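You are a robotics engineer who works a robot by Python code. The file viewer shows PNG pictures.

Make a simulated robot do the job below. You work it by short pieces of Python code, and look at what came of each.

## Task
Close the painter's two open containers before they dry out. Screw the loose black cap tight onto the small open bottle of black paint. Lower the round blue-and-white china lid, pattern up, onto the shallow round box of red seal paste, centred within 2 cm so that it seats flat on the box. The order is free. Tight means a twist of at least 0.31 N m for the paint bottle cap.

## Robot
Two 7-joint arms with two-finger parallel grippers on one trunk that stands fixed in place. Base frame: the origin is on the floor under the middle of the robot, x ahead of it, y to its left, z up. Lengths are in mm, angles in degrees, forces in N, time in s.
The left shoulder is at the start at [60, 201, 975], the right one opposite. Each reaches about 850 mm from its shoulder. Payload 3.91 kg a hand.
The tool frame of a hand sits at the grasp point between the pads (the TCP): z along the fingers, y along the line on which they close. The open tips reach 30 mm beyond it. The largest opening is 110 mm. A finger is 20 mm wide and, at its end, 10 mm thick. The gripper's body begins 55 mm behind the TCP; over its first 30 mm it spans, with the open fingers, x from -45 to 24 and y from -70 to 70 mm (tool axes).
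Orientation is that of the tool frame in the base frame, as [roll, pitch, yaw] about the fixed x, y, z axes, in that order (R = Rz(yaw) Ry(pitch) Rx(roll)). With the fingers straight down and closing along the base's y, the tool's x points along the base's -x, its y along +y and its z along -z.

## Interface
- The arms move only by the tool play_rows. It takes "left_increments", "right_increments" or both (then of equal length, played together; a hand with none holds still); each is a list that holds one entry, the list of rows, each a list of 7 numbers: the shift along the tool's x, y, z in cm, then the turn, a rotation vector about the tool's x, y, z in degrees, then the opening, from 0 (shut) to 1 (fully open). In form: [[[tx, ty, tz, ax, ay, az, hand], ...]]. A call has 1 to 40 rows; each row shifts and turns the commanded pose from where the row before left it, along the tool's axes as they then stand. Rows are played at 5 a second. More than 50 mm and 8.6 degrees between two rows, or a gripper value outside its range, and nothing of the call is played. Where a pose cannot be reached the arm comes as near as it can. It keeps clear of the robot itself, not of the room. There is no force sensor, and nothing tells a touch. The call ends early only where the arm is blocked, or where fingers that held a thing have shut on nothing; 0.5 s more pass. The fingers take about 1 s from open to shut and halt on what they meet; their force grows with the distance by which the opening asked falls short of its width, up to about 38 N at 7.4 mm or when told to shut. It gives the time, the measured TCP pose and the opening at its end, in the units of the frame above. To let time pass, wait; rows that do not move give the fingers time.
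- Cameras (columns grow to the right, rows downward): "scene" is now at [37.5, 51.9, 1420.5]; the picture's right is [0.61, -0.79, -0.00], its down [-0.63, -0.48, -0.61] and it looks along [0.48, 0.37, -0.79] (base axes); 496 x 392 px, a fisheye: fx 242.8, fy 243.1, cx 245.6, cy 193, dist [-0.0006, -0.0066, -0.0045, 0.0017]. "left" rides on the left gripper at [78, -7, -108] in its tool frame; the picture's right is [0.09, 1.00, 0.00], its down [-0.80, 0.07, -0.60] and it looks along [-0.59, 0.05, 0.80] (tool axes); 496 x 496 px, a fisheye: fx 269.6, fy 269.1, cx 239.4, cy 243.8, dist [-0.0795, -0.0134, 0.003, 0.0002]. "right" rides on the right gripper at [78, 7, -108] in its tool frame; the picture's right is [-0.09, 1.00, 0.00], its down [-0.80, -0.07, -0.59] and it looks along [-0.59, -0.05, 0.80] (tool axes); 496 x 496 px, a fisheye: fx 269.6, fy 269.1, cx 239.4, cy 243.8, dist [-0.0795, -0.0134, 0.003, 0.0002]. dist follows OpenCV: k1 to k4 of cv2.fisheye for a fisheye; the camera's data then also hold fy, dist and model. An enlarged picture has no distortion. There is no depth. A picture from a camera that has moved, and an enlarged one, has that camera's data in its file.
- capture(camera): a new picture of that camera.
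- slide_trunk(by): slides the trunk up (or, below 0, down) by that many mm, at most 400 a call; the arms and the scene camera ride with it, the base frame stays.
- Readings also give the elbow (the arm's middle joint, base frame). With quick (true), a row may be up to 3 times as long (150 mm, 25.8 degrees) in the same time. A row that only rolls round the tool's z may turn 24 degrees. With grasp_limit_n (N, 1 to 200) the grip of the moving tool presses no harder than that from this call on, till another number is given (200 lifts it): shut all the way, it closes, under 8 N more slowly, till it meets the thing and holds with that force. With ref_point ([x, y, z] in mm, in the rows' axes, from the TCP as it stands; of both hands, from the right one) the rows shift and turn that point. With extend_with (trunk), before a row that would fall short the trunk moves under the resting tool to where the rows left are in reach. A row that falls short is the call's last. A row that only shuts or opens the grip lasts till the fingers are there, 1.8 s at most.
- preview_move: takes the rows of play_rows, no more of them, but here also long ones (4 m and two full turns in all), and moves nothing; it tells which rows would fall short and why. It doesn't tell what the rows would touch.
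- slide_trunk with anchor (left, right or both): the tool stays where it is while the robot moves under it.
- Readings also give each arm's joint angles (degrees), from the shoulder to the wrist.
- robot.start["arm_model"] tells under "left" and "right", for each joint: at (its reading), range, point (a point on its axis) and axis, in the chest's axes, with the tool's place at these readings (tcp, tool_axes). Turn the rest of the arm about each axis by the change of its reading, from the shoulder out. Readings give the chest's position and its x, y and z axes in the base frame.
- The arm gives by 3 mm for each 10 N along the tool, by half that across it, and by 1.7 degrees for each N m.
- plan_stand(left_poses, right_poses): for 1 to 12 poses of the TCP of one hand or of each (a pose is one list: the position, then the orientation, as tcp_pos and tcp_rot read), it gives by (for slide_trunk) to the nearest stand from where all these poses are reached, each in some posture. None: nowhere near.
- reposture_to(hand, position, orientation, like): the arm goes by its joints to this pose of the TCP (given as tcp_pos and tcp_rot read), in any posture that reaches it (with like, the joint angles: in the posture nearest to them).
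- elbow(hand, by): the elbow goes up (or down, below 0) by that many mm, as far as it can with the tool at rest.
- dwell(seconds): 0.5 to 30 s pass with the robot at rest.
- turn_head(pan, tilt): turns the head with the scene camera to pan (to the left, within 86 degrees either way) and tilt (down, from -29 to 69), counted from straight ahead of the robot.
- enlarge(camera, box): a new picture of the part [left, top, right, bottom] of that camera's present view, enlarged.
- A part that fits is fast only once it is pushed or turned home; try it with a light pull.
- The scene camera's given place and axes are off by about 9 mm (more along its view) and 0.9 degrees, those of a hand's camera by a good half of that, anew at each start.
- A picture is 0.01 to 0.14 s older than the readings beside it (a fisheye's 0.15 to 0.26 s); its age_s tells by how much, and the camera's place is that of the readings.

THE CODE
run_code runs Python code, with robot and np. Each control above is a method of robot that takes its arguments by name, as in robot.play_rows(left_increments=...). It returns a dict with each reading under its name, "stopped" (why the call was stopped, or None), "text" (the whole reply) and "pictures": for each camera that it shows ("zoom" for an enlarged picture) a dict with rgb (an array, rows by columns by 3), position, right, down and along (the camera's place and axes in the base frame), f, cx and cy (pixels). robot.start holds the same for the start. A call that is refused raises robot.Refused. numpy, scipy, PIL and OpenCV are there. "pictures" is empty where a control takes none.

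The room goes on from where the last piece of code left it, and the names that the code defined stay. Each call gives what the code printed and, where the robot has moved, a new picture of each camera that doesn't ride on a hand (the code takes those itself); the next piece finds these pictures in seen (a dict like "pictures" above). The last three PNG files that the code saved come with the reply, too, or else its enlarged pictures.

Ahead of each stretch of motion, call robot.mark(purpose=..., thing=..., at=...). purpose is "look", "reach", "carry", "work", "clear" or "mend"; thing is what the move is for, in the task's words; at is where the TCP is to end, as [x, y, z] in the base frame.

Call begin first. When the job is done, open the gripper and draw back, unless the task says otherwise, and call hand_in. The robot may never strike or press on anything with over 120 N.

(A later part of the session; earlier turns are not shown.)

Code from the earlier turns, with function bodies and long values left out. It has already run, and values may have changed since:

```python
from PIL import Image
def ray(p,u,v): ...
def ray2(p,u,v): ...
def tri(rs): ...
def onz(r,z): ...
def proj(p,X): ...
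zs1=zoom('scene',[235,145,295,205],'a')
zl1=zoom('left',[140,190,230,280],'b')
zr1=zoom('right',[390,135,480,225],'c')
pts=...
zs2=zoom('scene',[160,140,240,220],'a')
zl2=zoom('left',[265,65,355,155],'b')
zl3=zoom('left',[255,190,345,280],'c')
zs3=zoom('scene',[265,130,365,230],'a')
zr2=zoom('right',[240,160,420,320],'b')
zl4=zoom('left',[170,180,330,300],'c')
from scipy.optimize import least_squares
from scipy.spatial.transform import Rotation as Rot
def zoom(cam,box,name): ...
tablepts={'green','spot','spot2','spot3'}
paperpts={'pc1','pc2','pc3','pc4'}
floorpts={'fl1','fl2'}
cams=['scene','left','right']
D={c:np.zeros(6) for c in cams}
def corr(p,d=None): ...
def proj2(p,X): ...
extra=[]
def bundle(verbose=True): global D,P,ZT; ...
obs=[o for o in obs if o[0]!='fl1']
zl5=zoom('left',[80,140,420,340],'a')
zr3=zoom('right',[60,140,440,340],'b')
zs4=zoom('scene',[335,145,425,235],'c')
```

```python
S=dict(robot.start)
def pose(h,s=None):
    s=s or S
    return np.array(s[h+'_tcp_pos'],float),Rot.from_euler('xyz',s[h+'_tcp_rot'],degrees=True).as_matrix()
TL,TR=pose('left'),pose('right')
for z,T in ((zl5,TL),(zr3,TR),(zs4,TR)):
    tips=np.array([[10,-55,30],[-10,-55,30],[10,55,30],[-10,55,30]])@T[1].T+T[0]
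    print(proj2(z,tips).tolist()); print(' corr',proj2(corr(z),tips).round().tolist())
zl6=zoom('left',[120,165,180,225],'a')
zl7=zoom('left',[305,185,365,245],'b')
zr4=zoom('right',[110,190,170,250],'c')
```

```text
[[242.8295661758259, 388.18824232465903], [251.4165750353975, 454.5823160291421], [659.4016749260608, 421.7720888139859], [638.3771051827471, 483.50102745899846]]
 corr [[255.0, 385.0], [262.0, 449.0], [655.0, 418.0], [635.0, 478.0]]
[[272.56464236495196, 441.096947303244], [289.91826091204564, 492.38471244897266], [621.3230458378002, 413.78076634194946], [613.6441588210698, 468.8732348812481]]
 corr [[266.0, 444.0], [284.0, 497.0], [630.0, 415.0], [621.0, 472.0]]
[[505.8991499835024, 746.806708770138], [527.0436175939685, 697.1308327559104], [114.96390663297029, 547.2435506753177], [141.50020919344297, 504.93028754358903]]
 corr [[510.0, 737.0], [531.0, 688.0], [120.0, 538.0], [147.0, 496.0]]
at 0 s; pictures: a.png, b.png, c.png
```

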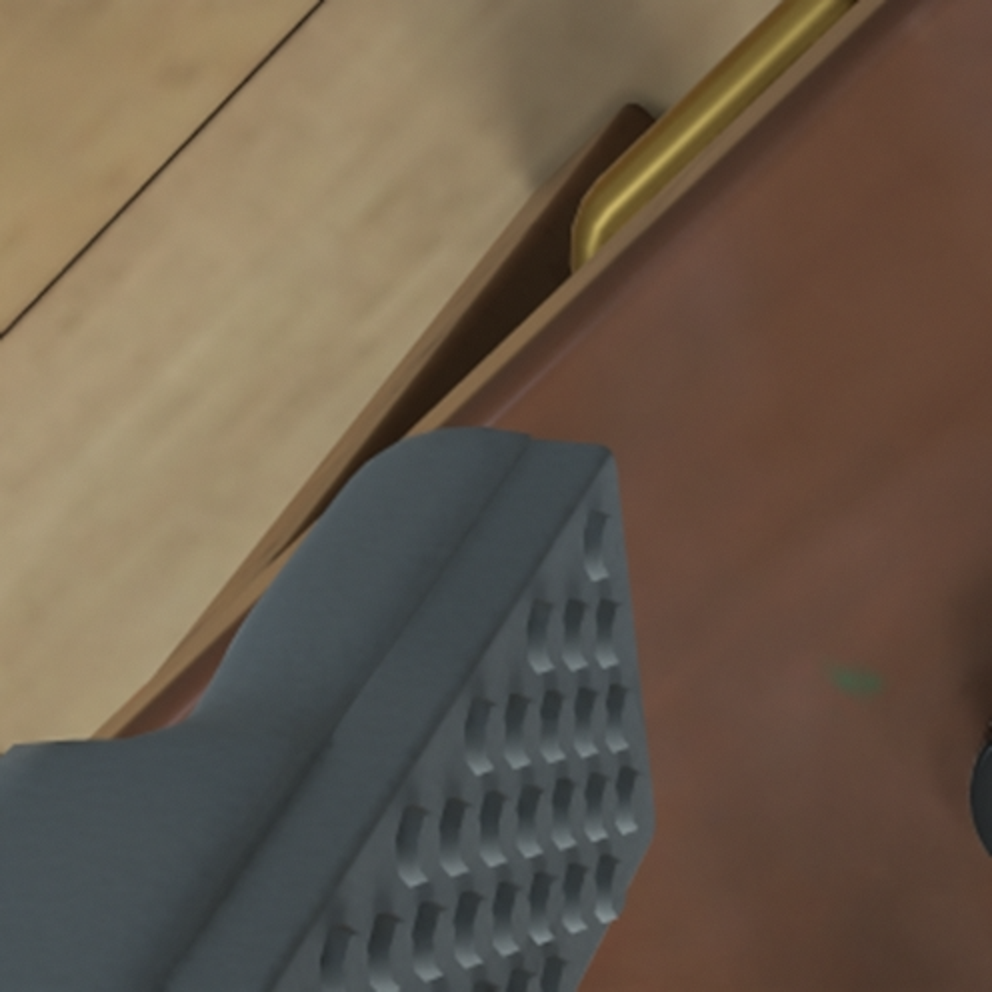

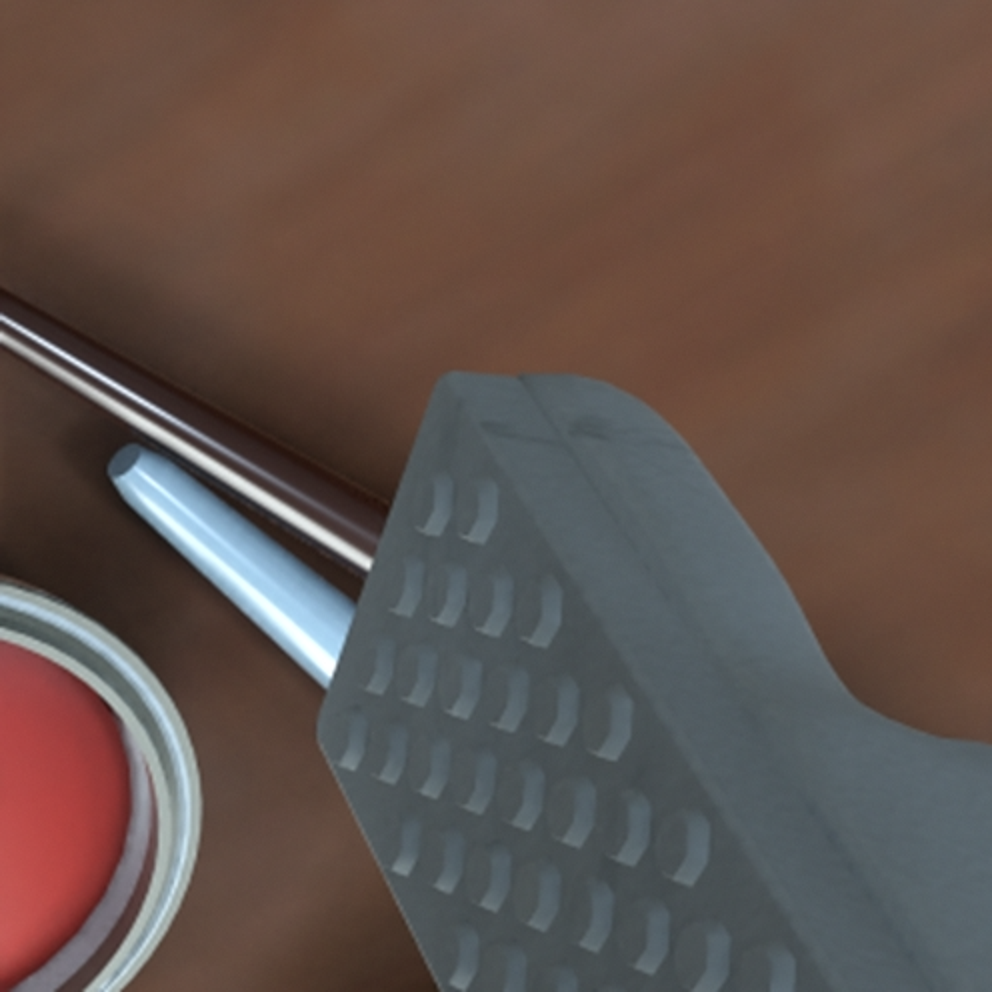

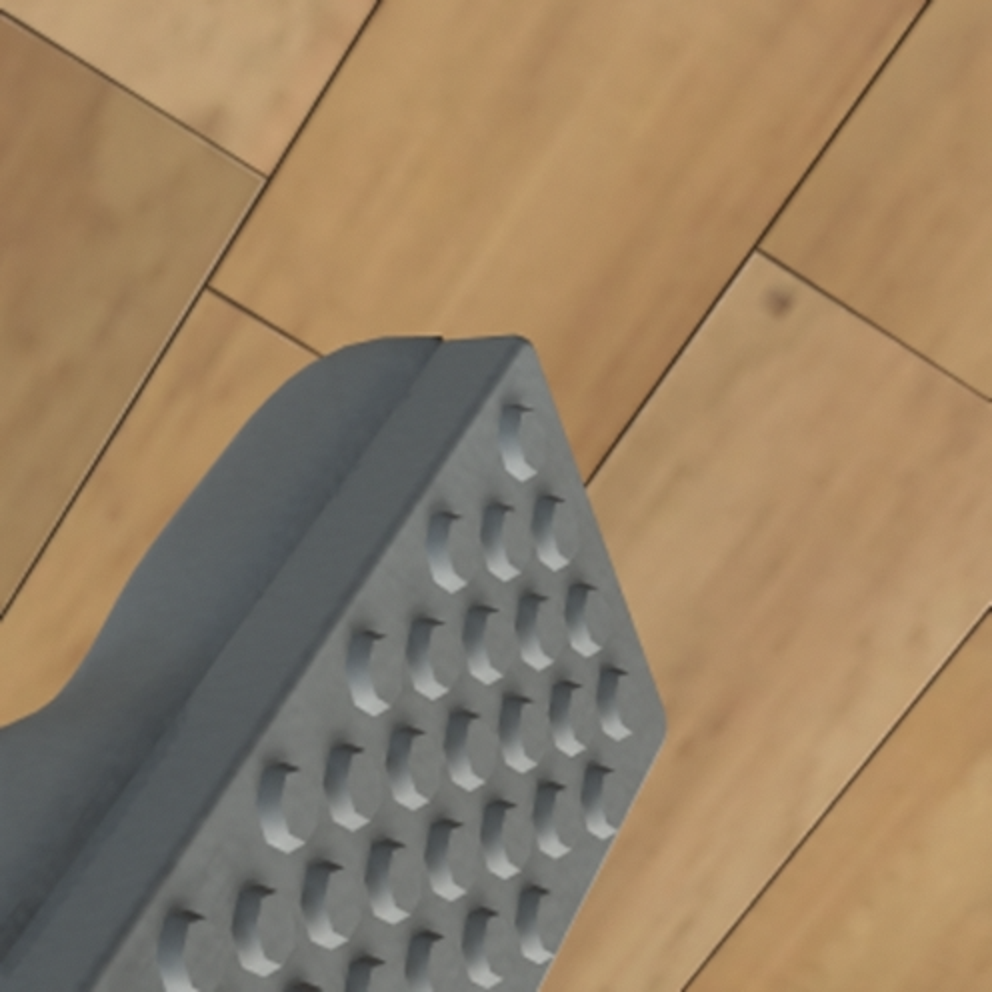

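```python
tobs=[('t+-',zl6,TL,(612,447)),('t--',zl6,TL,(655,840)),('t++',zl7,TL,(446,372)),('t-+',zl7,TL,(316,732)),
('t+-',zr4,TR,(527,336)),('t--',zr4,TR,(668,730)),('t++',zr2,TR,(432,287)),('t-+',zr2,TR,(413,417)),
('t+-',zs4,TR,(519,741)),('t++',zs4,TR,(116,536)),
('s1',zl5,TL,(117,612)),('s2',zl5,TL,(289,623)),('s3',zl5,TL,(686,648)),('s4',zl5,TL,(841,658)),
('s1',zr3,TR,(54,694)),('s2',zr3,TR,(219,685)),('s3',zr2,TR,(451,870)),('s4',zr2,TR,(878,846)),
('s1',zs4,TR,(677,542)),('s2',zs4,TR,(579,497)),('s3',zs4,TR,(356,397)),('s4',zs4,TR,(269,357))]
def toolpt(n,g):
    a,ty,tz,sx,sz,y1,y2=g
    if n[0]=='t': return np.array([a*(1 if n[1]=='+' else -1),ty*(1 if n[2]=='+' else -1),tz])
    return np.array([sx,[-y2,-y1,y1,y2][int(n[1])-1],sz])
G0=np.array([9.5,55,30,18,-48,32,57.]);GS=np.array([1,.7,.7,20,20,20,20])
def bundle(verbose=True):
    global D,P,ZT,G
    names=sorted({o[0] for o in obs})
    X0=[P[n] if n in P else tri([ray2(z,*q) for k,z,q in obs if k==n])[0] for n in names]
    def res(x,v=False):
        d={c:x[6*i:6*i+6] for i,c in enumerate(cams)}; zt=x[18]; g=x[19:26]; Pp=dict(zip(names,x[26:].reshape(-1,3)))
        r=[]; cache={}
        def cz(z):
            if id(z) not in cache: cache[id(z)]=corr(z,d[z['cam']])
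            return cache[id(z)]
        for k,z,q in obs:
            e=proj2(cz(z),Pp[k])[0]-q
            s=np.hypot(1.5,2*z['f']*0.001)
            r+=list(e/s)
            if v and np.linalg.norm(e/s)>1.5: print('  res',k,z['cam'],e,round(s,1))
        for k,z,T,q in tobs:
            e=proj2(cz(z),T[1]@toolpt(k,g)+T[0])[0]-q
            s=np.hypot(1.5,2*z['f']*0.0015)
            r+=list(e/s)
            if v and np.linalg.norm(e/s)>1.5: print('  res',k,z['cam'],e,round(s,1))
        r+=list((g-G0)/GS)
        for c in cams:
            s=[5,5,7,.55,.55,.55] if c=='scene' else [3,3,4,.3,.3,.3]
            r+=list(d[c]/s)
        for n in names:
            if n in tablepts: r.append((Pp[n][2]-zt)/.2)
            if n in paperpts: r.append((Pp[n][2]-zt-1.5)/.7)
            if n in floorpts: r.append(Pp[n][2]/2)
        return np.array(r)
    s=least_squares(res,np.r_[np.concatenate([D[c] for c in cams]),ZT,G0,np.ravel(X0)],loss='soft_l1',f_scale=2)
    x=s.x; D={c:x[6*i:6*i+6] for i,c in enumerate(cams)}; ZT=x[18]; G=x[19:26]; P=dict(zip(names,x[26:].reshape(-1,3)))
    sd=np.sqrt(np.diag(np.linalg.inv(s.jac.T@s.jac)))
    if verbose:
        res(x,True)
        print('cost',s.cost,'ZT',ZT,sd[18],'G',G)
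        for i,c in enumerate(cams): print(c,np.round(D[c],2).tolist(),np.round(sd[6*i:6*i+6],2).tolist())
        for i,n in enumerate(names): print(n,P[n],sd[26+3*i:29+3*i])
bundle()
```

```text
res t-+ right [-0.   4.5] 2.2
cost 14.701503708110891 ZT 748.8938590282738 1.749270604813777 G [  9.7  55.7  29.9  23.1 -63.5  25.3  46.2]
scene [1.79, 2.44, 4.86, -0.06, -0.07, -0.07] [2.08, 1.9, 1.62, 0.16, 0.15, 0.13]
left [-2.62, 1.5, -3.22, -0.18, 0.11, -0.21] [0.31, 0.62, 1.24, 0.17, 0.11, 0.09]
right [0.31, 0.51, 11.85, 0.36, 0.07, 0.0] [0.19, 0.6, 1.19, 0.18, 0.08, 0.06]
brush [430.1 537.6 754.4] [1.3 1.  1.9]
captop [474.9 361.  763.4] [1.2 0.7 1.7]
fl2 [810.5 371.    0.1] [4.1 2.3 2. ]
green [468.2 329.9 748.9] [1.2 0.6 1.7]
lidtop [278.1 530.  769.2] [1.  1.2 3.4]
mouth [548.8 339.  824.7] [1.2 0.7 1.6]
pc1 [505.4 441.3 750.6] [1.4 0.9 1.8]
pc2 [596.2 362.1 750.7] [1.6 0.8 1.8]
pc3 [685.7 464.4 750.6] [2.1 1.5 1.9]
pc4 [594.8 543.6 750.6] [1.7 1.1 1.9]
red [492.3 232.2 725.2] [1.6 1.5 3.1]
spot [465.2 400.8 748.9] [1.2 0.7 1.7]
spot2 [656.9 420.7 748.9] [1.9 1.2 1.8]
spot3 [674.6  94.5 748.9] [2.  0.8 1.8]
tc [716.1  11.  746.3] [14.3  0.9 15.1]
at 0 s; pictures: none, as the robot has not moved
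```

```python
def circfit(z,pp,h):
    X=np.array([onz(ray2(corr(z),*q),h)[:2] for q in pp])
    A=np.c_[2*X,np.ones(len(X))]; c=np.linalg.lstsq(A,(X**2).sum(1),rcond=None)[0]
    r=np.sqrt(c[2]+c[0]**2+c[1]**2)
    return c[:2],round(2*r,1),np.linalg.norm(X-c[:2],axis=1)-r
print('cap',circfit(zl1,[(457,270),(540,203),(645,295),(560,364)],763.4),circfit(zs1,[(225,672),(290,620),(354,668),(288,722)],763.4))
print('mouth',circfit(zs1,[(523,338),(576,301),(629,340),(576,378)],824.7))
print('lid',circfit(zl2,[(214,590),(470,300),(641,500),(390,790),(300,379),(570,700)],756))
print('lid',circfit(zs2,[(110,765),(240,863),(404,725),(350,823),(150,835)],750))
print('box outer',circfit(zl3,[(169,560),(440,319),(665,505),(390,729)],773))
print('box inner lip',circfit(zl3,[(207,550),(440,366),(632,510),(395,711)],776))
print('boxc',tri([ray2(corr(zs2),735,247),ray2(corr(zl3),420,540),ray2(corr(zr1),846,511)]))
for n,q in [('rest a',(117,599)),('rest b',(354,576)),('rest c',(108,568)),('seal',(345,358))]: print(n,onz(ray2(corr(zs3),*q),ZT))
print('green bottle',onz(ray2(corr(zs3),545,160),ZT))
from PIL import ImageDraw
def overlay(z,circles,name,pts=()):
    im=Image.fromarray(z['rgb']).resize((992,992),Image.BICUBIC); d=ImageDraw.Draw(im)
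    t=np.linspace(0,2*np.pi,61)[:-1]
    for c in circles:
        (x,y,h),dia=c[:2]; Rr=c[2] if len(c)>2 else np.eye(3)
        for u,v in proj2(corr(z),np.c_[dia/2*np.cos(t),dia/2*np.sin(t),0*t]@Rr.T+[x,y,h]): d.ellipse([u-1,v-1,u+1,v+1],fill=(0,255,0))
    for X in pts:
        u,v=proj2(corr(z),X)[0]; d.line([u-6,v,u+6,v],fill=(255,0,0)); d.line([u,v-6,u,v+6],fill=(255,0,0))
    im.save(name+'.png')
C=[((474.9,361,763.4),28),((474.9,361,749),28),((548.8,339,824.7),23),((548.8,339,751),31),((548.8,339,800),31)]
overlay(zs1,C,'a');overlay(zl1,C,'b');overlay(zr1,C,'c')
```

```text
cap (array([475.2, 361.1]), np.float64(29.2), array([ 0.1, -0.1,  0.1, -0.1])) (array([475., 361.]), np.float64(29.7), array([-0.2,  0.2, -0.2,  0.2]))
mouth (array([549. , 338.7]), np.float64(23.6), array([-0.1,  0.1, -0.1,  0.1]))
lid (array([278.4, 529.9]), np.float64(82.5), array([ 0. ,  0. , -0.3, -0.2,  0.1,  0.4]))
lid (array([278.7, 531.1]), np.float64(84.0), array([ 0.4,  0.3, -0.2,  0.2, -0.7]))
box outer (array([499.5, 543. ]), np.float64(82.3), array([-0.4,  0.4, -0.4,  0.4]))
box inner lip (array([499.6, 543. ]), np.float64(69.7), array([-0.1,  0.1, -0.1,  0.1]))
boxc (array([502.2, 544.3, 770.2]), [np.float64(1.044302713050134), np.float64(0.6015624922258396), np.float64(0.5140520937622055)])
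rest a [527.  283.9 748.9]
rest b [596.  214.3 748.9]
rest c [538.3 295.6 748.9]
seal [703.  278.6 748.9]
green bottle [879.4 268.7 748.9]
at 0 s; pictures: a.png, b.png, c.png
```

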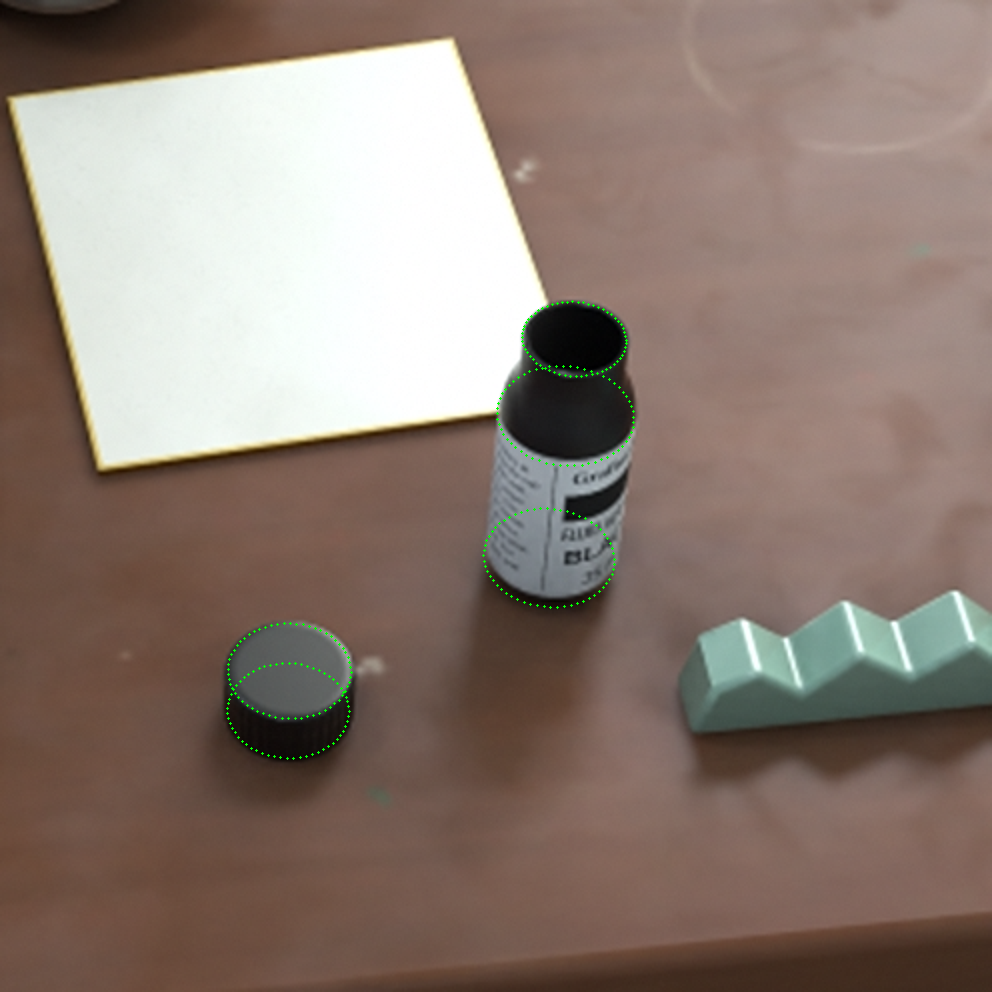

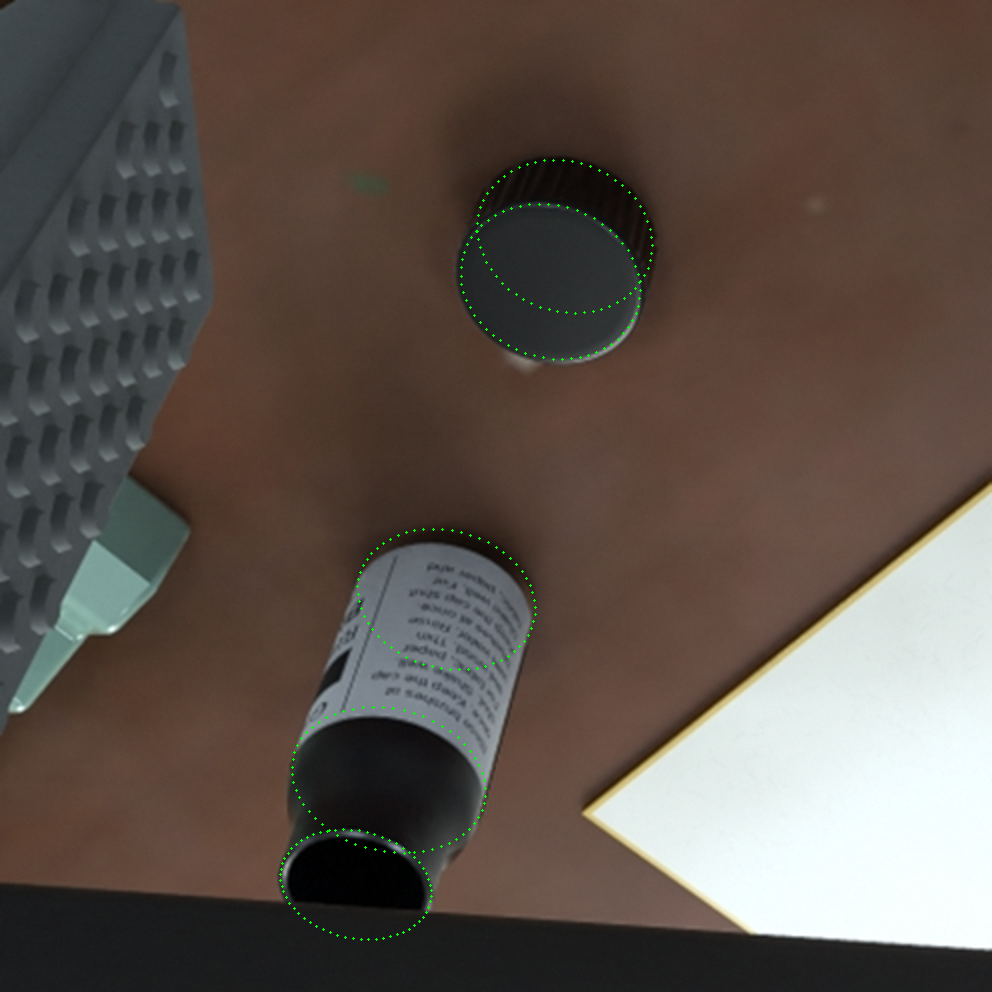

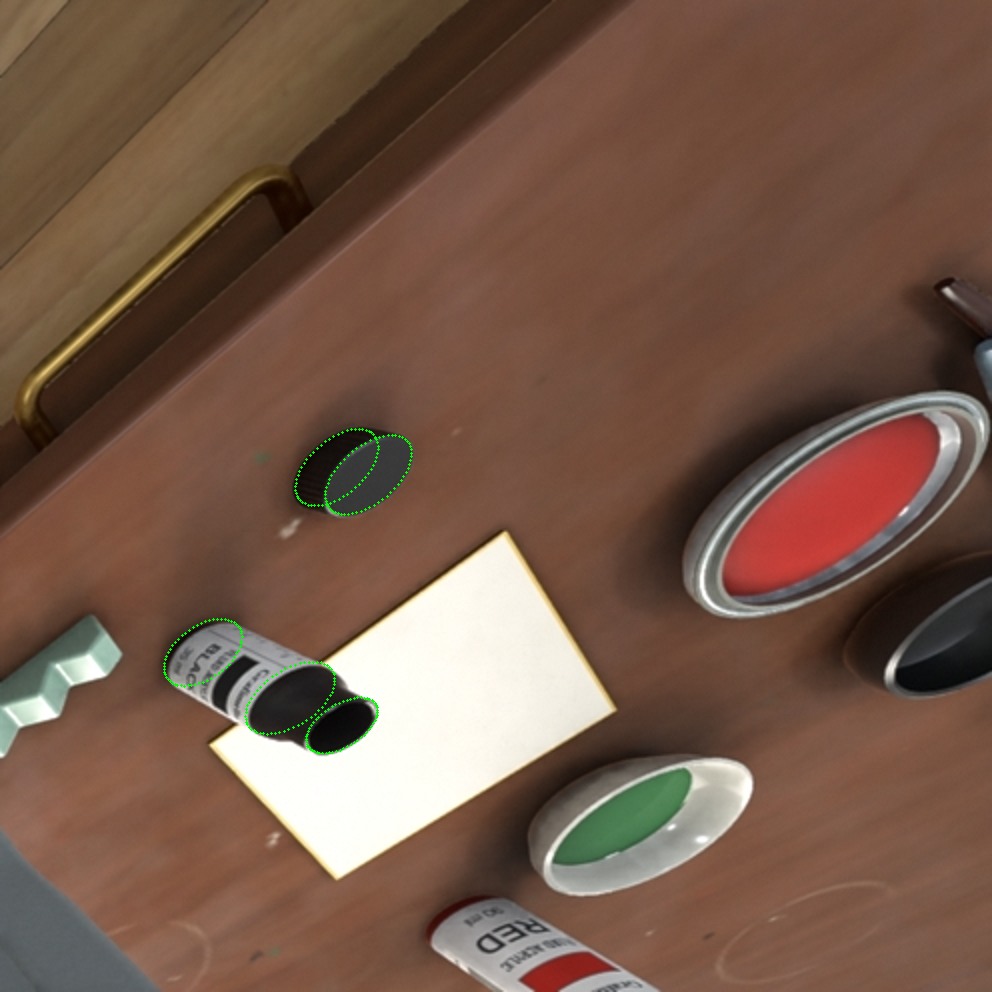

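```python
from scipy.spatial.transform import Slerp
from scipy.interpolate import PchipInterpolator
R0=np.diag([-1.,1,-1])
def Rdown(yaw): return Rot.from_euler('z',yaw,degrees=True).as_matrix()@R0
def Rside(az,th):
    d=np.array([np.cos(np.radians(az)),np.sin(np.radians(az)),0]); c,s=np.cos(np.radians(th)),np.sin(np.radians(th))
    z=c*d+[0,0,-s]; x=-s*d+[0,0,-c]; return np.stack([x,np.cross(z,x),z],1)
def p6(p,R): return [float(v) for v in list(p)+list(Rot.from_matrix(R).as_euler('xyz',degrees=True))]
def path(start,ways,n=None,vmax=42,wmax=8.0,ramp=.25):
    # start, ways: (pos,R,opening 0..1); one smooth path through them
    W=[start]+list(ways)
    ps=np.array([w[0] for w in W],float); rs=Rot.from_matrix(np.array([w[1] for w in W])); gs=np.array([w[2] for w in W],float)
    seg=[max(np.linalg.norm(ps[i+1]-ps[i])/vmax,np.degrees((rs[i].inv()*rs[i+1]).magnitude())/wmax,1e-3) for i in range(len(W)-1)]
    s=np.r_[0,np.cumsum(seg)]; fp=PchipInterpolator(s,ps); fr=Slerp(s,rs)
    N=n or max(2,int(np.ceil(s[-1]/(1-ramp))))
    while True:
        t=(np.arange(N)+.5)/N; v=np.minimum(1,np.minimum(t,1-t)/ramp); u=np.clip(np.r_[0,np.cumsum(v)]/v.sum()*s[-1],0,s[-1])
        pp=fp(u); rr=fr(u); gg=np.interp(u,s,gs)
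        rows=[list(rr[i].inv().apply(pp[i+1]-pp[i])/10)+list((rr[i].inv()*rr[i+1]).as_rotvec(degrees=True))+[gg[i+1]] for i in range(N)]
        a=np.array(rows)
        if np.linalg.norm(a[:,:3],axis=1).max()<4.9 and np.linalg.norm(a[:,3:6],axis=1).max()<8.5: return a.tolist()
        assert n is None,'too few rows'
        N+=1
GR={'left':1.,'right':1.}
def cur(h): return (*pose(h),GR[h])
def show(r):
    global S
    S={**S,**r}
    print('stopped',r['stopped'],'t',r['time_s'],'chest',r['chest position'])
    for h in ('left','right'): print(h,r[h+'_tcp_pos'],r[h+'_tcp_rot'],r[h+'_grip_width'],r[h+'_joint angles'],r[h+'_elbow'])
def play(left=None,right=None,**kw):
    if left: kw['left_increments']=[left]; GR['left']=left[-1][6]
    if right: kw['right_increments']=[right]; GR['right']=right[-1][6]
    r=robot.play_rows(**kw); show(r); return r
def prev(left=None,right=None,**kw):
    if left: kw['left_increments']=[left]
    if right: kw['right_increments']=[right]
    print(robot.preview_move(**kw)['text'])
RB=Rside(46,25); BOT=np.array([549,339,785.])
print(robot.plan_stand(left_poses=[p6([278,530,781],Rdown(50)),p6([502,544,800],Rdown(90)),p6([475,361,781],Rdown(170)),p6([549,339,844],Rdown(170)),p6([549,339,844],Rdown(-140))],right_poses=[p6(BOT-18*RB[:,2],RB),p6(BOT-100*RB[:,2],RB)])['text'])
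print('ink',onz(ray2(corr(zl3),722,850),775),onz(ray2(corr(zl3),860,955),775),'blue',onz(ray2(corr(zl3),608,245),755))
rows=path(cur('left'),[([278.4,530,850],Rdown(50),1)])
print(len(rows)); prev(left=rows)
```

```text
by: 0.0
ink [561.3 612.6 775. ] [584.5 645.7 775. ] blue [452.3 567.3 755. ]
9
every row is in reach
at 0 s; pictures: scene
```

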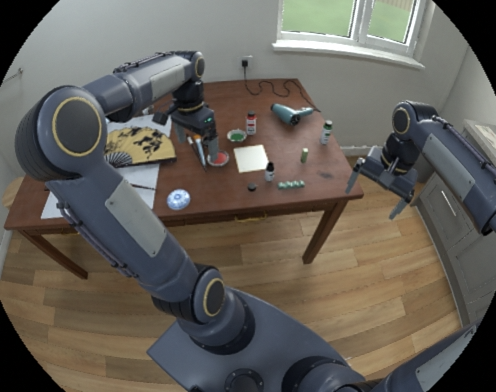

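```python
robot.mark(purpose='reach',thing='blue-and-white china lid',at=[278.4,530,781])
r=play(left=path(cur('left'),[([278.4,530,825],Rdown(50),.95)]))
def zat(cam,X,half,name):
    p=robot.capture(camera=cam)['pictures'][cam]; p['cam']=cam
    u,v=proj(corr(p),X)[0]; H,W=p['rgb'].shape[:2]
    u=min(max(u,half),W-half-1); v=min(max(v,half),H-half-1)
    return zoom(cam,[u-half,v-half,u+half,v+half],name)
zl8=zat('left',[278.4,530,760],90,'a0')
overlay(zl8,[((278.4,530,749),83),((278.4,530,756),83)],'a',[P['lidtop']])
zr5=zat('right',[278.4,530,770],25,'b')
zs5=zat('scene',[502,544,765],30,'c')
```

```text
stopped None t 3.2 chest [2.2, 1.5, 974.8]
left [276.4, 531.2, 826.3] [-180.0, 0.0, -129.9] 103.9 [37.5, 16.3, -18.9, 105.2, -8.9, 43.1, 0.7] [134.1, 366.2, 1259.8]
right [446.4, 3.5, 1026.0] [-179.9, -0.1, 179.9] 110.0 [-29.2, 33.2, 10.7, 78.2, -21.5, 82.8, 44.1] [222.1, -212.4, 1272.2]
at 3 s; pictures: scene, a.png, b.png, c.png
```

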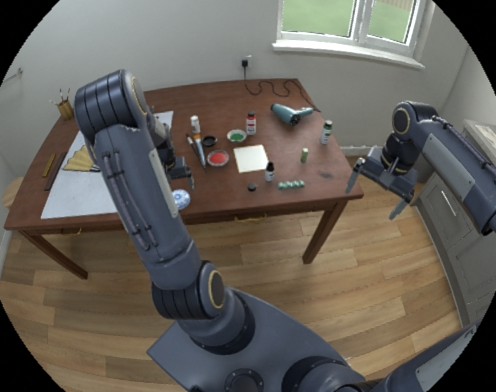

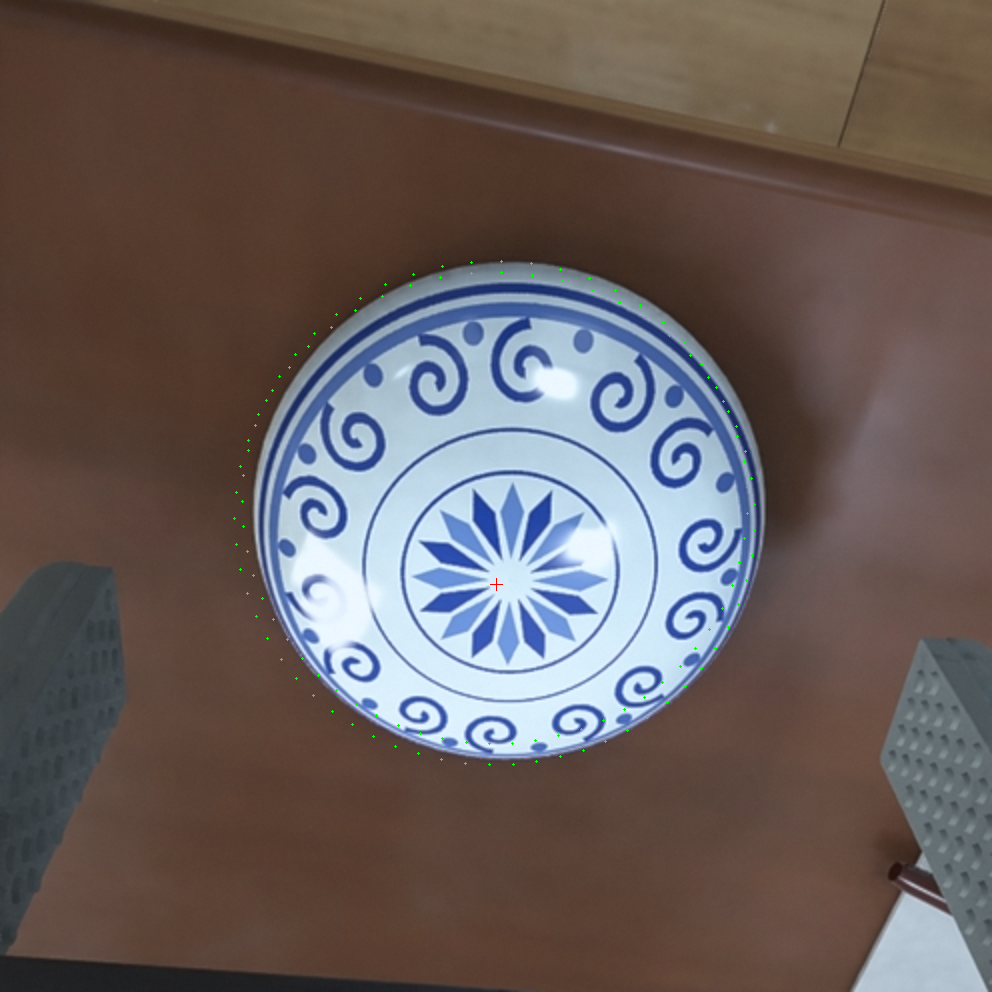

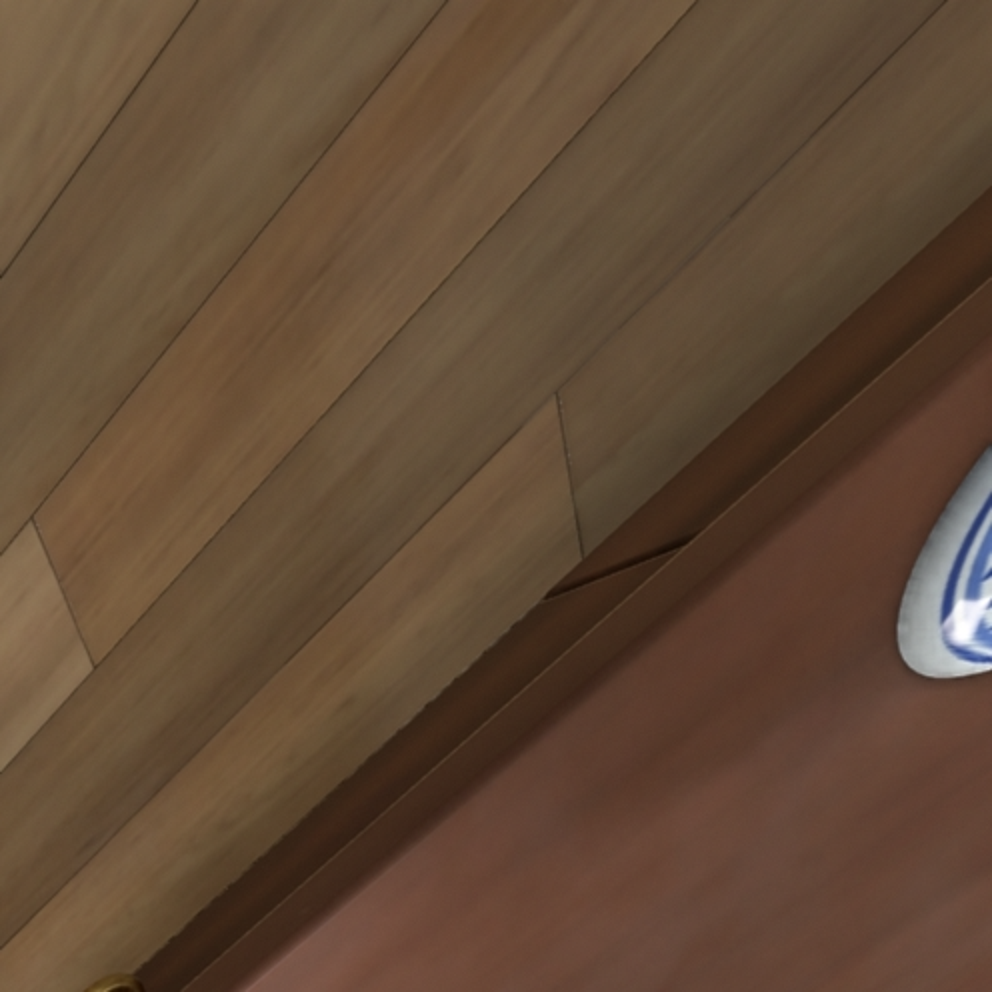

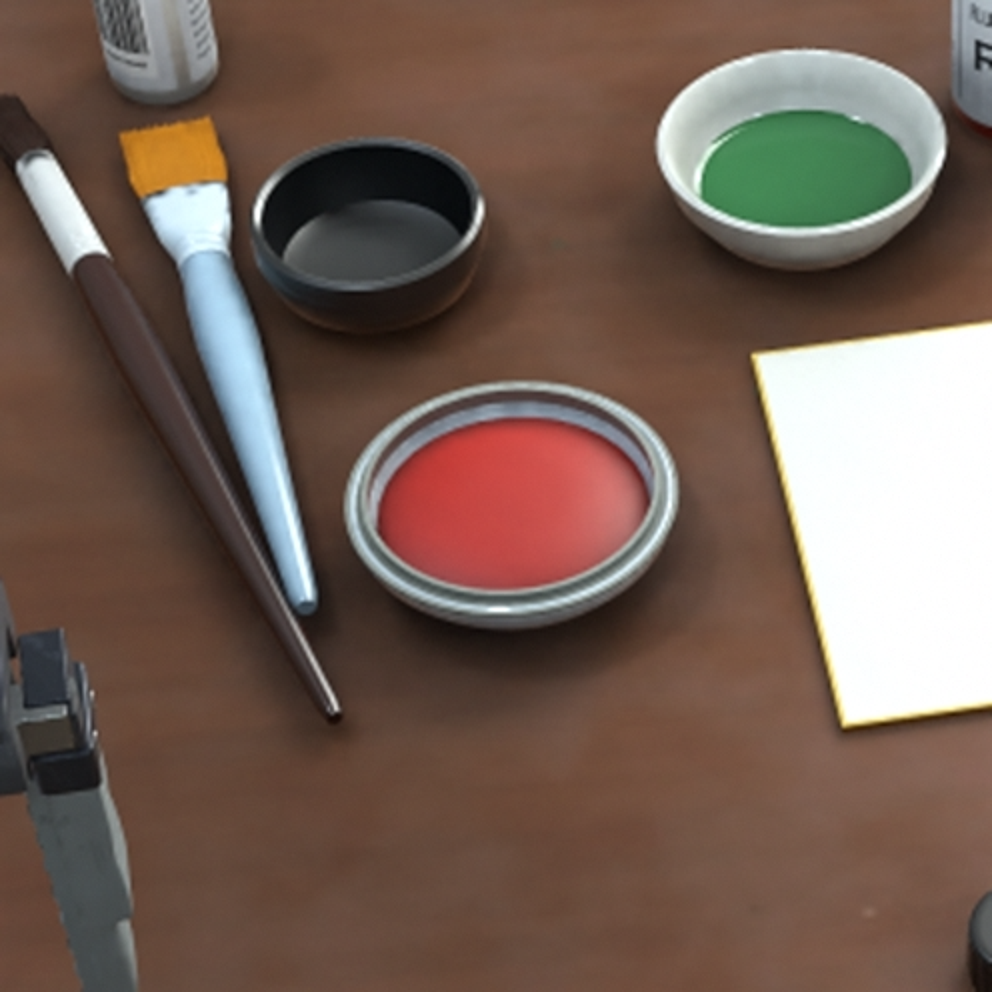

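```python
new={'d1':[(zl2,(362,383)),(zl8,(583,341))],'d2':[(zl2,(446,346)),(zl8,(674,396))],'d3':[(zl2,(530,356)),(zl8,(725,482))],
'd4':[(zl2,(295,456)),(zl8,(472,333))],'d5':[(zl2,(259,548)),(zl8,(373,375))],'d6':[(zl2,(260,638)),(zl8,(306,453))],'d7':[(zl2,(293,710)),(zl8,(287,548))],
'd8':[(zl2,(426,762)),(zl8,(369,704))],'d9':[(zl2,(568,671)),(zl8,(539,747))],'d10':[(zl2,(621,493)),(zl8,(692,660))],
'br3':[(zl2,(958,472)),(zl8,(895,873))],'fl3':[(zl2,(377,123)),(zl8,(771,127))],'lidtop':[(zl2,(444,570)),(zl8,(510,578))]}
for k,v in new.items(): print(k,*tri([ray2(corr(z),*q) for z,q in v]))
edge=[(253,510),(510,262),(766,500),(510,760),(330,330),(690,330)]
for h in (750,753,756): print(h,circfit(zl8,edge,h), circfit(zl2,[(214,590),(470,300),(641,500),(390,790),(300,379),(570,700)],h)[:2])
T=pose('left'); print((zl8['position']-T[0])@T[1], (zl2['position']-TL[0])@TL[1])
for n in ('t+-','t--','t++','t-+'):
    g=G.copy(); g[1]+=(S['left_grip_width']-110)/2
    print(proj2(corr(zl8),T[1]@toolpt(n,g)+T[0]))
zs6=zat('scene',[300,500,800],35,'b0')
g=G.copy(); g[1]+=(S['left_grip_width']-110)/2
overlay(zs6,[((278.4,530,749),83)],'b',[T[1]@toolpt(n,g)+T[0] for n in ('t+-','t--','s1','s2','s3','s4')])
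Image.fromarray(robot.capture(camera='left')['pictures']['left']['rgb']).resize((992,992)).save('c.png')
```

```text
d1 [250.9 513.4 743.6] [np.float64(0.562454215546844), np.float64(0.5624542155470001)]
d2 [243.5 525.9 751.5] [np.float64(0.9236991331502936), np.float64(0.9236991331502998)]
d3 [243.4 540.4 756.1] [np.float64(0.9875482177025078), np.float64(0.9875482177026984)]
d4 [263.7 502.3 746.8] [np.float64(0.22410517352201267), np.float64(0.2241051735220266)]
d5 [279.2 498.2 749.2] [np.float64(0.22809930161989372), np.float64(0.22809930161983288)]
d6 [294.4 501.1 752.6] [np.float64(0.1389742790784056), np.float64(0.1389742790784418)]
d7 [306.3 510.7 754.5] [np.float64(0.4380067380437394), np.float64(0.43800673804391005)]
d8 [312.9 540.4 756.3] [np.float64(0.638059164024642), np.float64(0.638059164024637)]
d9 [293.3 564.1 757.4] [np.float64(0.827077151103543), np.float64(0.8270771511034165)]
d10 [262.6 564.  757.8] [np.float64(0.9720435452100127), np.float64(0.9720435452098362)]
br3 [253.1 625.5 759.2] [np.float64(1.0562171141449652), np.float64(1.0562171141450307)]
fl3 [185.3 565.9 449.3] [np.float64(0.09848105923454936), np.float64(0.0984810592345777)]
lidtop [278.4 533.3 760. ] [np.float64(0.6651598690943653), np.float64(0.6651598690942592)]
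750 (array([277.2, 532.4]), np.float64(85.4), array([-0.6,  0.2, -0.5,  0.4,  0.3,  0.2])) (array([278.8, 531.5]), np.float64(83.8))
753 (array([276.5, 531.3]), np.float64(84.0), array([-0.6,  0.2, -0.5,  0.4,  0.3,  0.2])) (array([278.6, 530.7]), np.float64(83.1))
756 (array([275.8, 530.2]), np.float64(82.7), array([-0.6,  0.2, -0.5,  0.4,  0.3,  0.2])) (array([278.4, 529.9]), np.float64(82.5))
[  79.4   -7.  -109. ] [  79.    -8.1 -109.8]
[[106.9 573.3]]
[[120.9 704.4]]
[[917.7 641.6]]
[[876.4 763.8]]
at 3 s; pictures: b0.png, b.png, c.png
```

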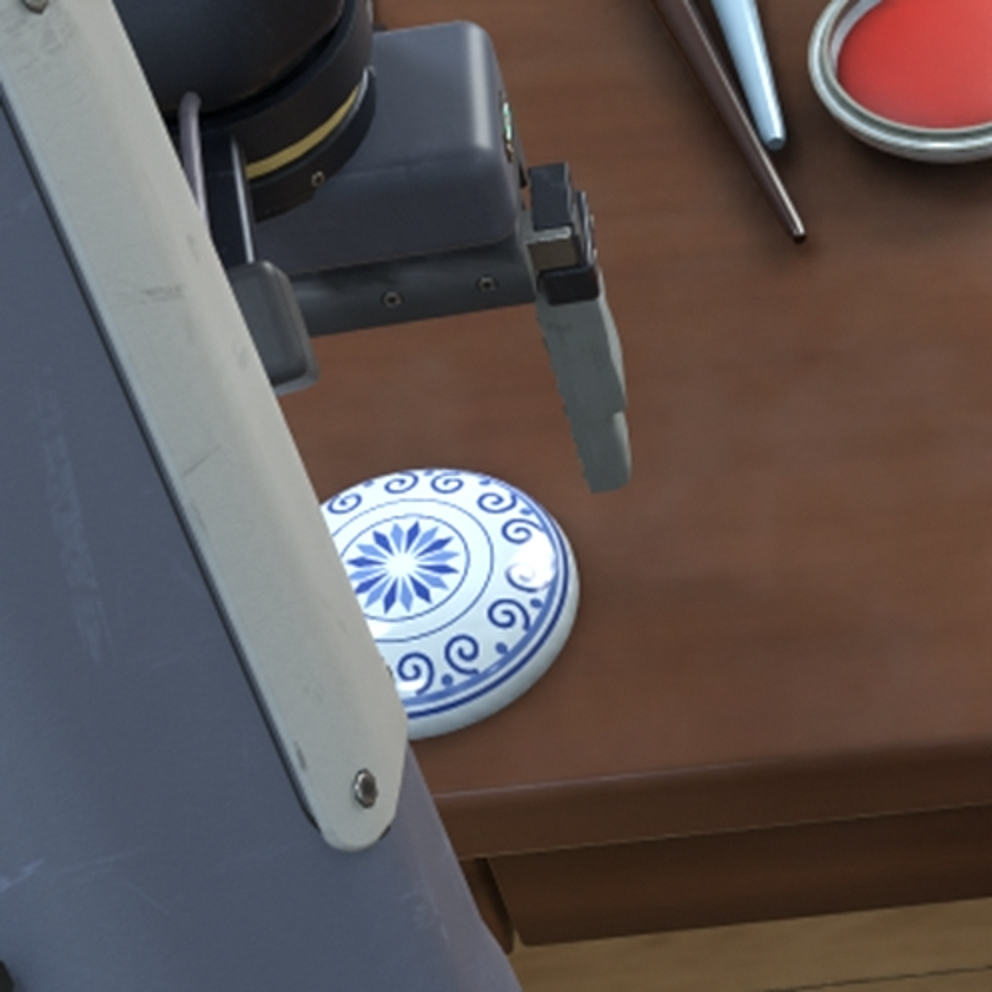

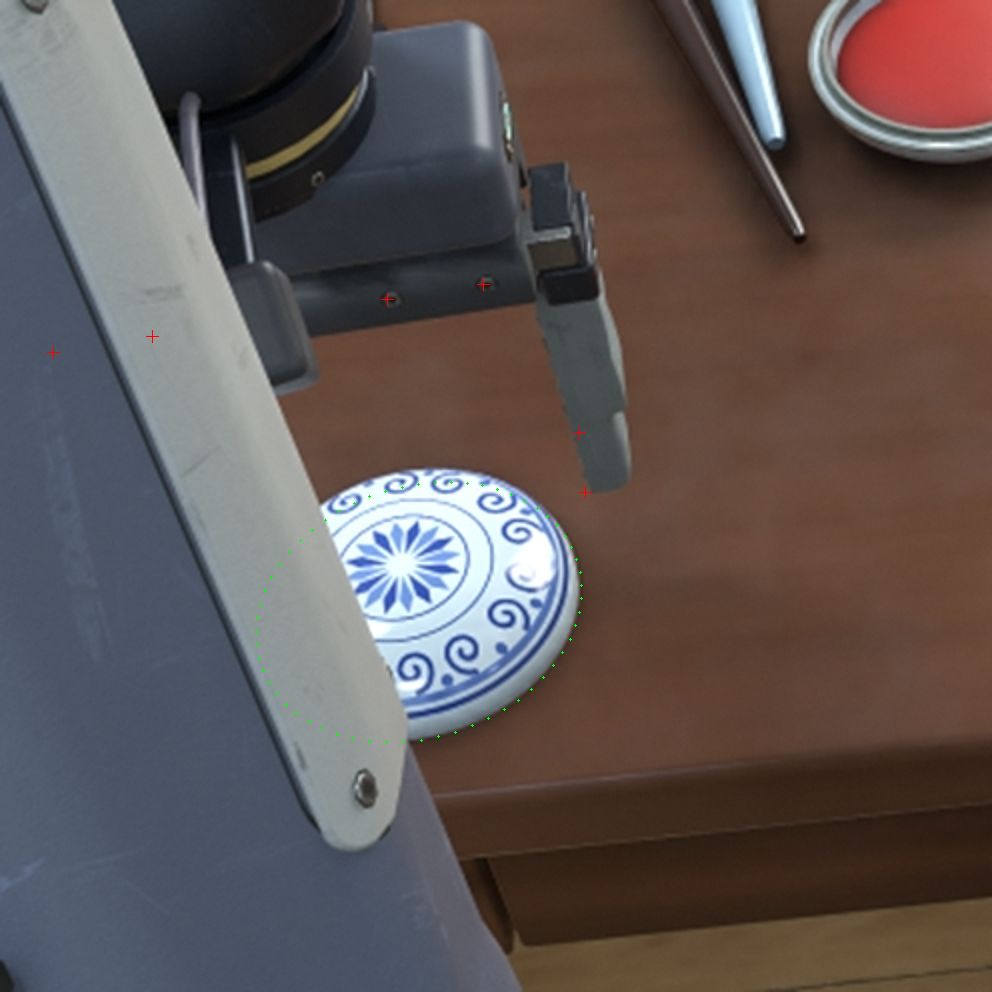

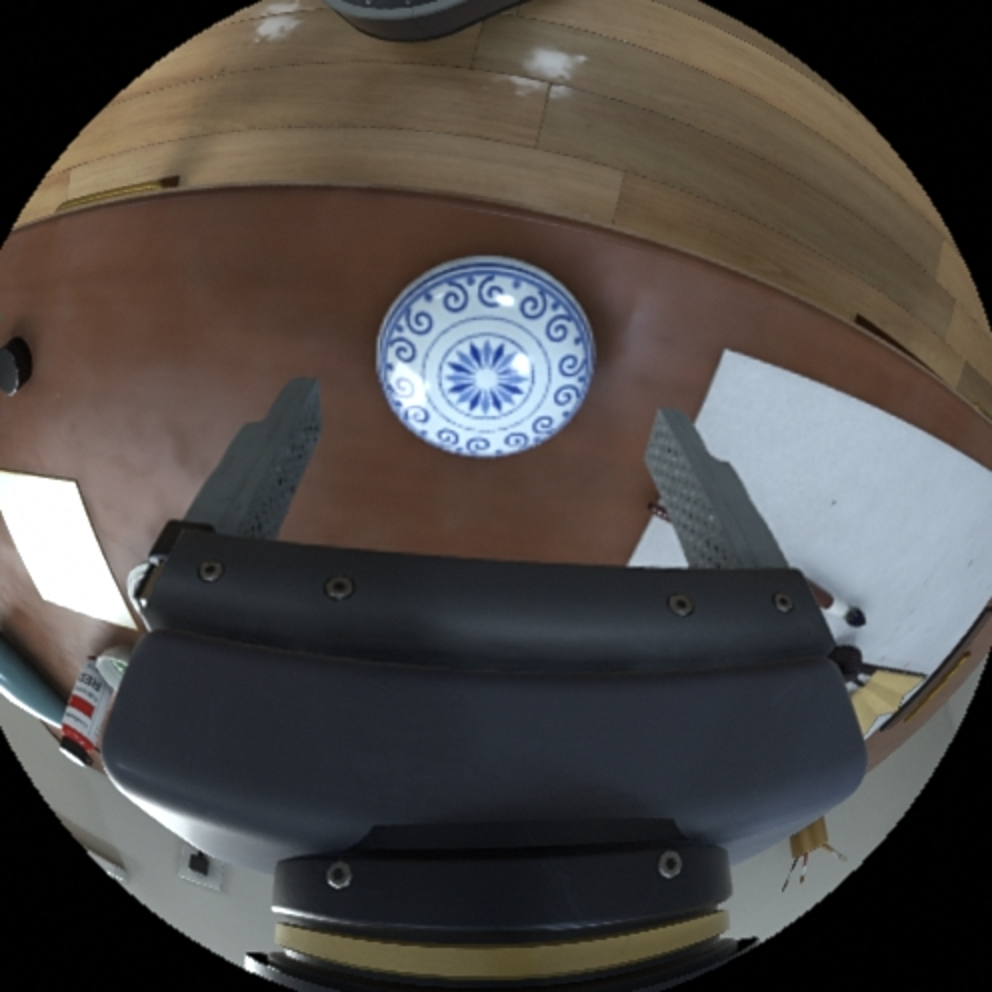

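```python
zl9=zoom('left',[0,160,100,260],'a')
zl10=zoom('left',[320,150,420,250],'b')
zs7=zoom('scene',[20,170,100,250],'c')
for n in ('green','spot','captop','pc1'): print(n,proj2(corr(zl9),P[n]))
```

```text
green [[  7.6 177.8]]
spot [[472.1 486. ]]
captop [[128.1 375.4]]
pc1 [[580.1 707.7]]
at 3 s; pictures: a.png, b.png, c.png
```

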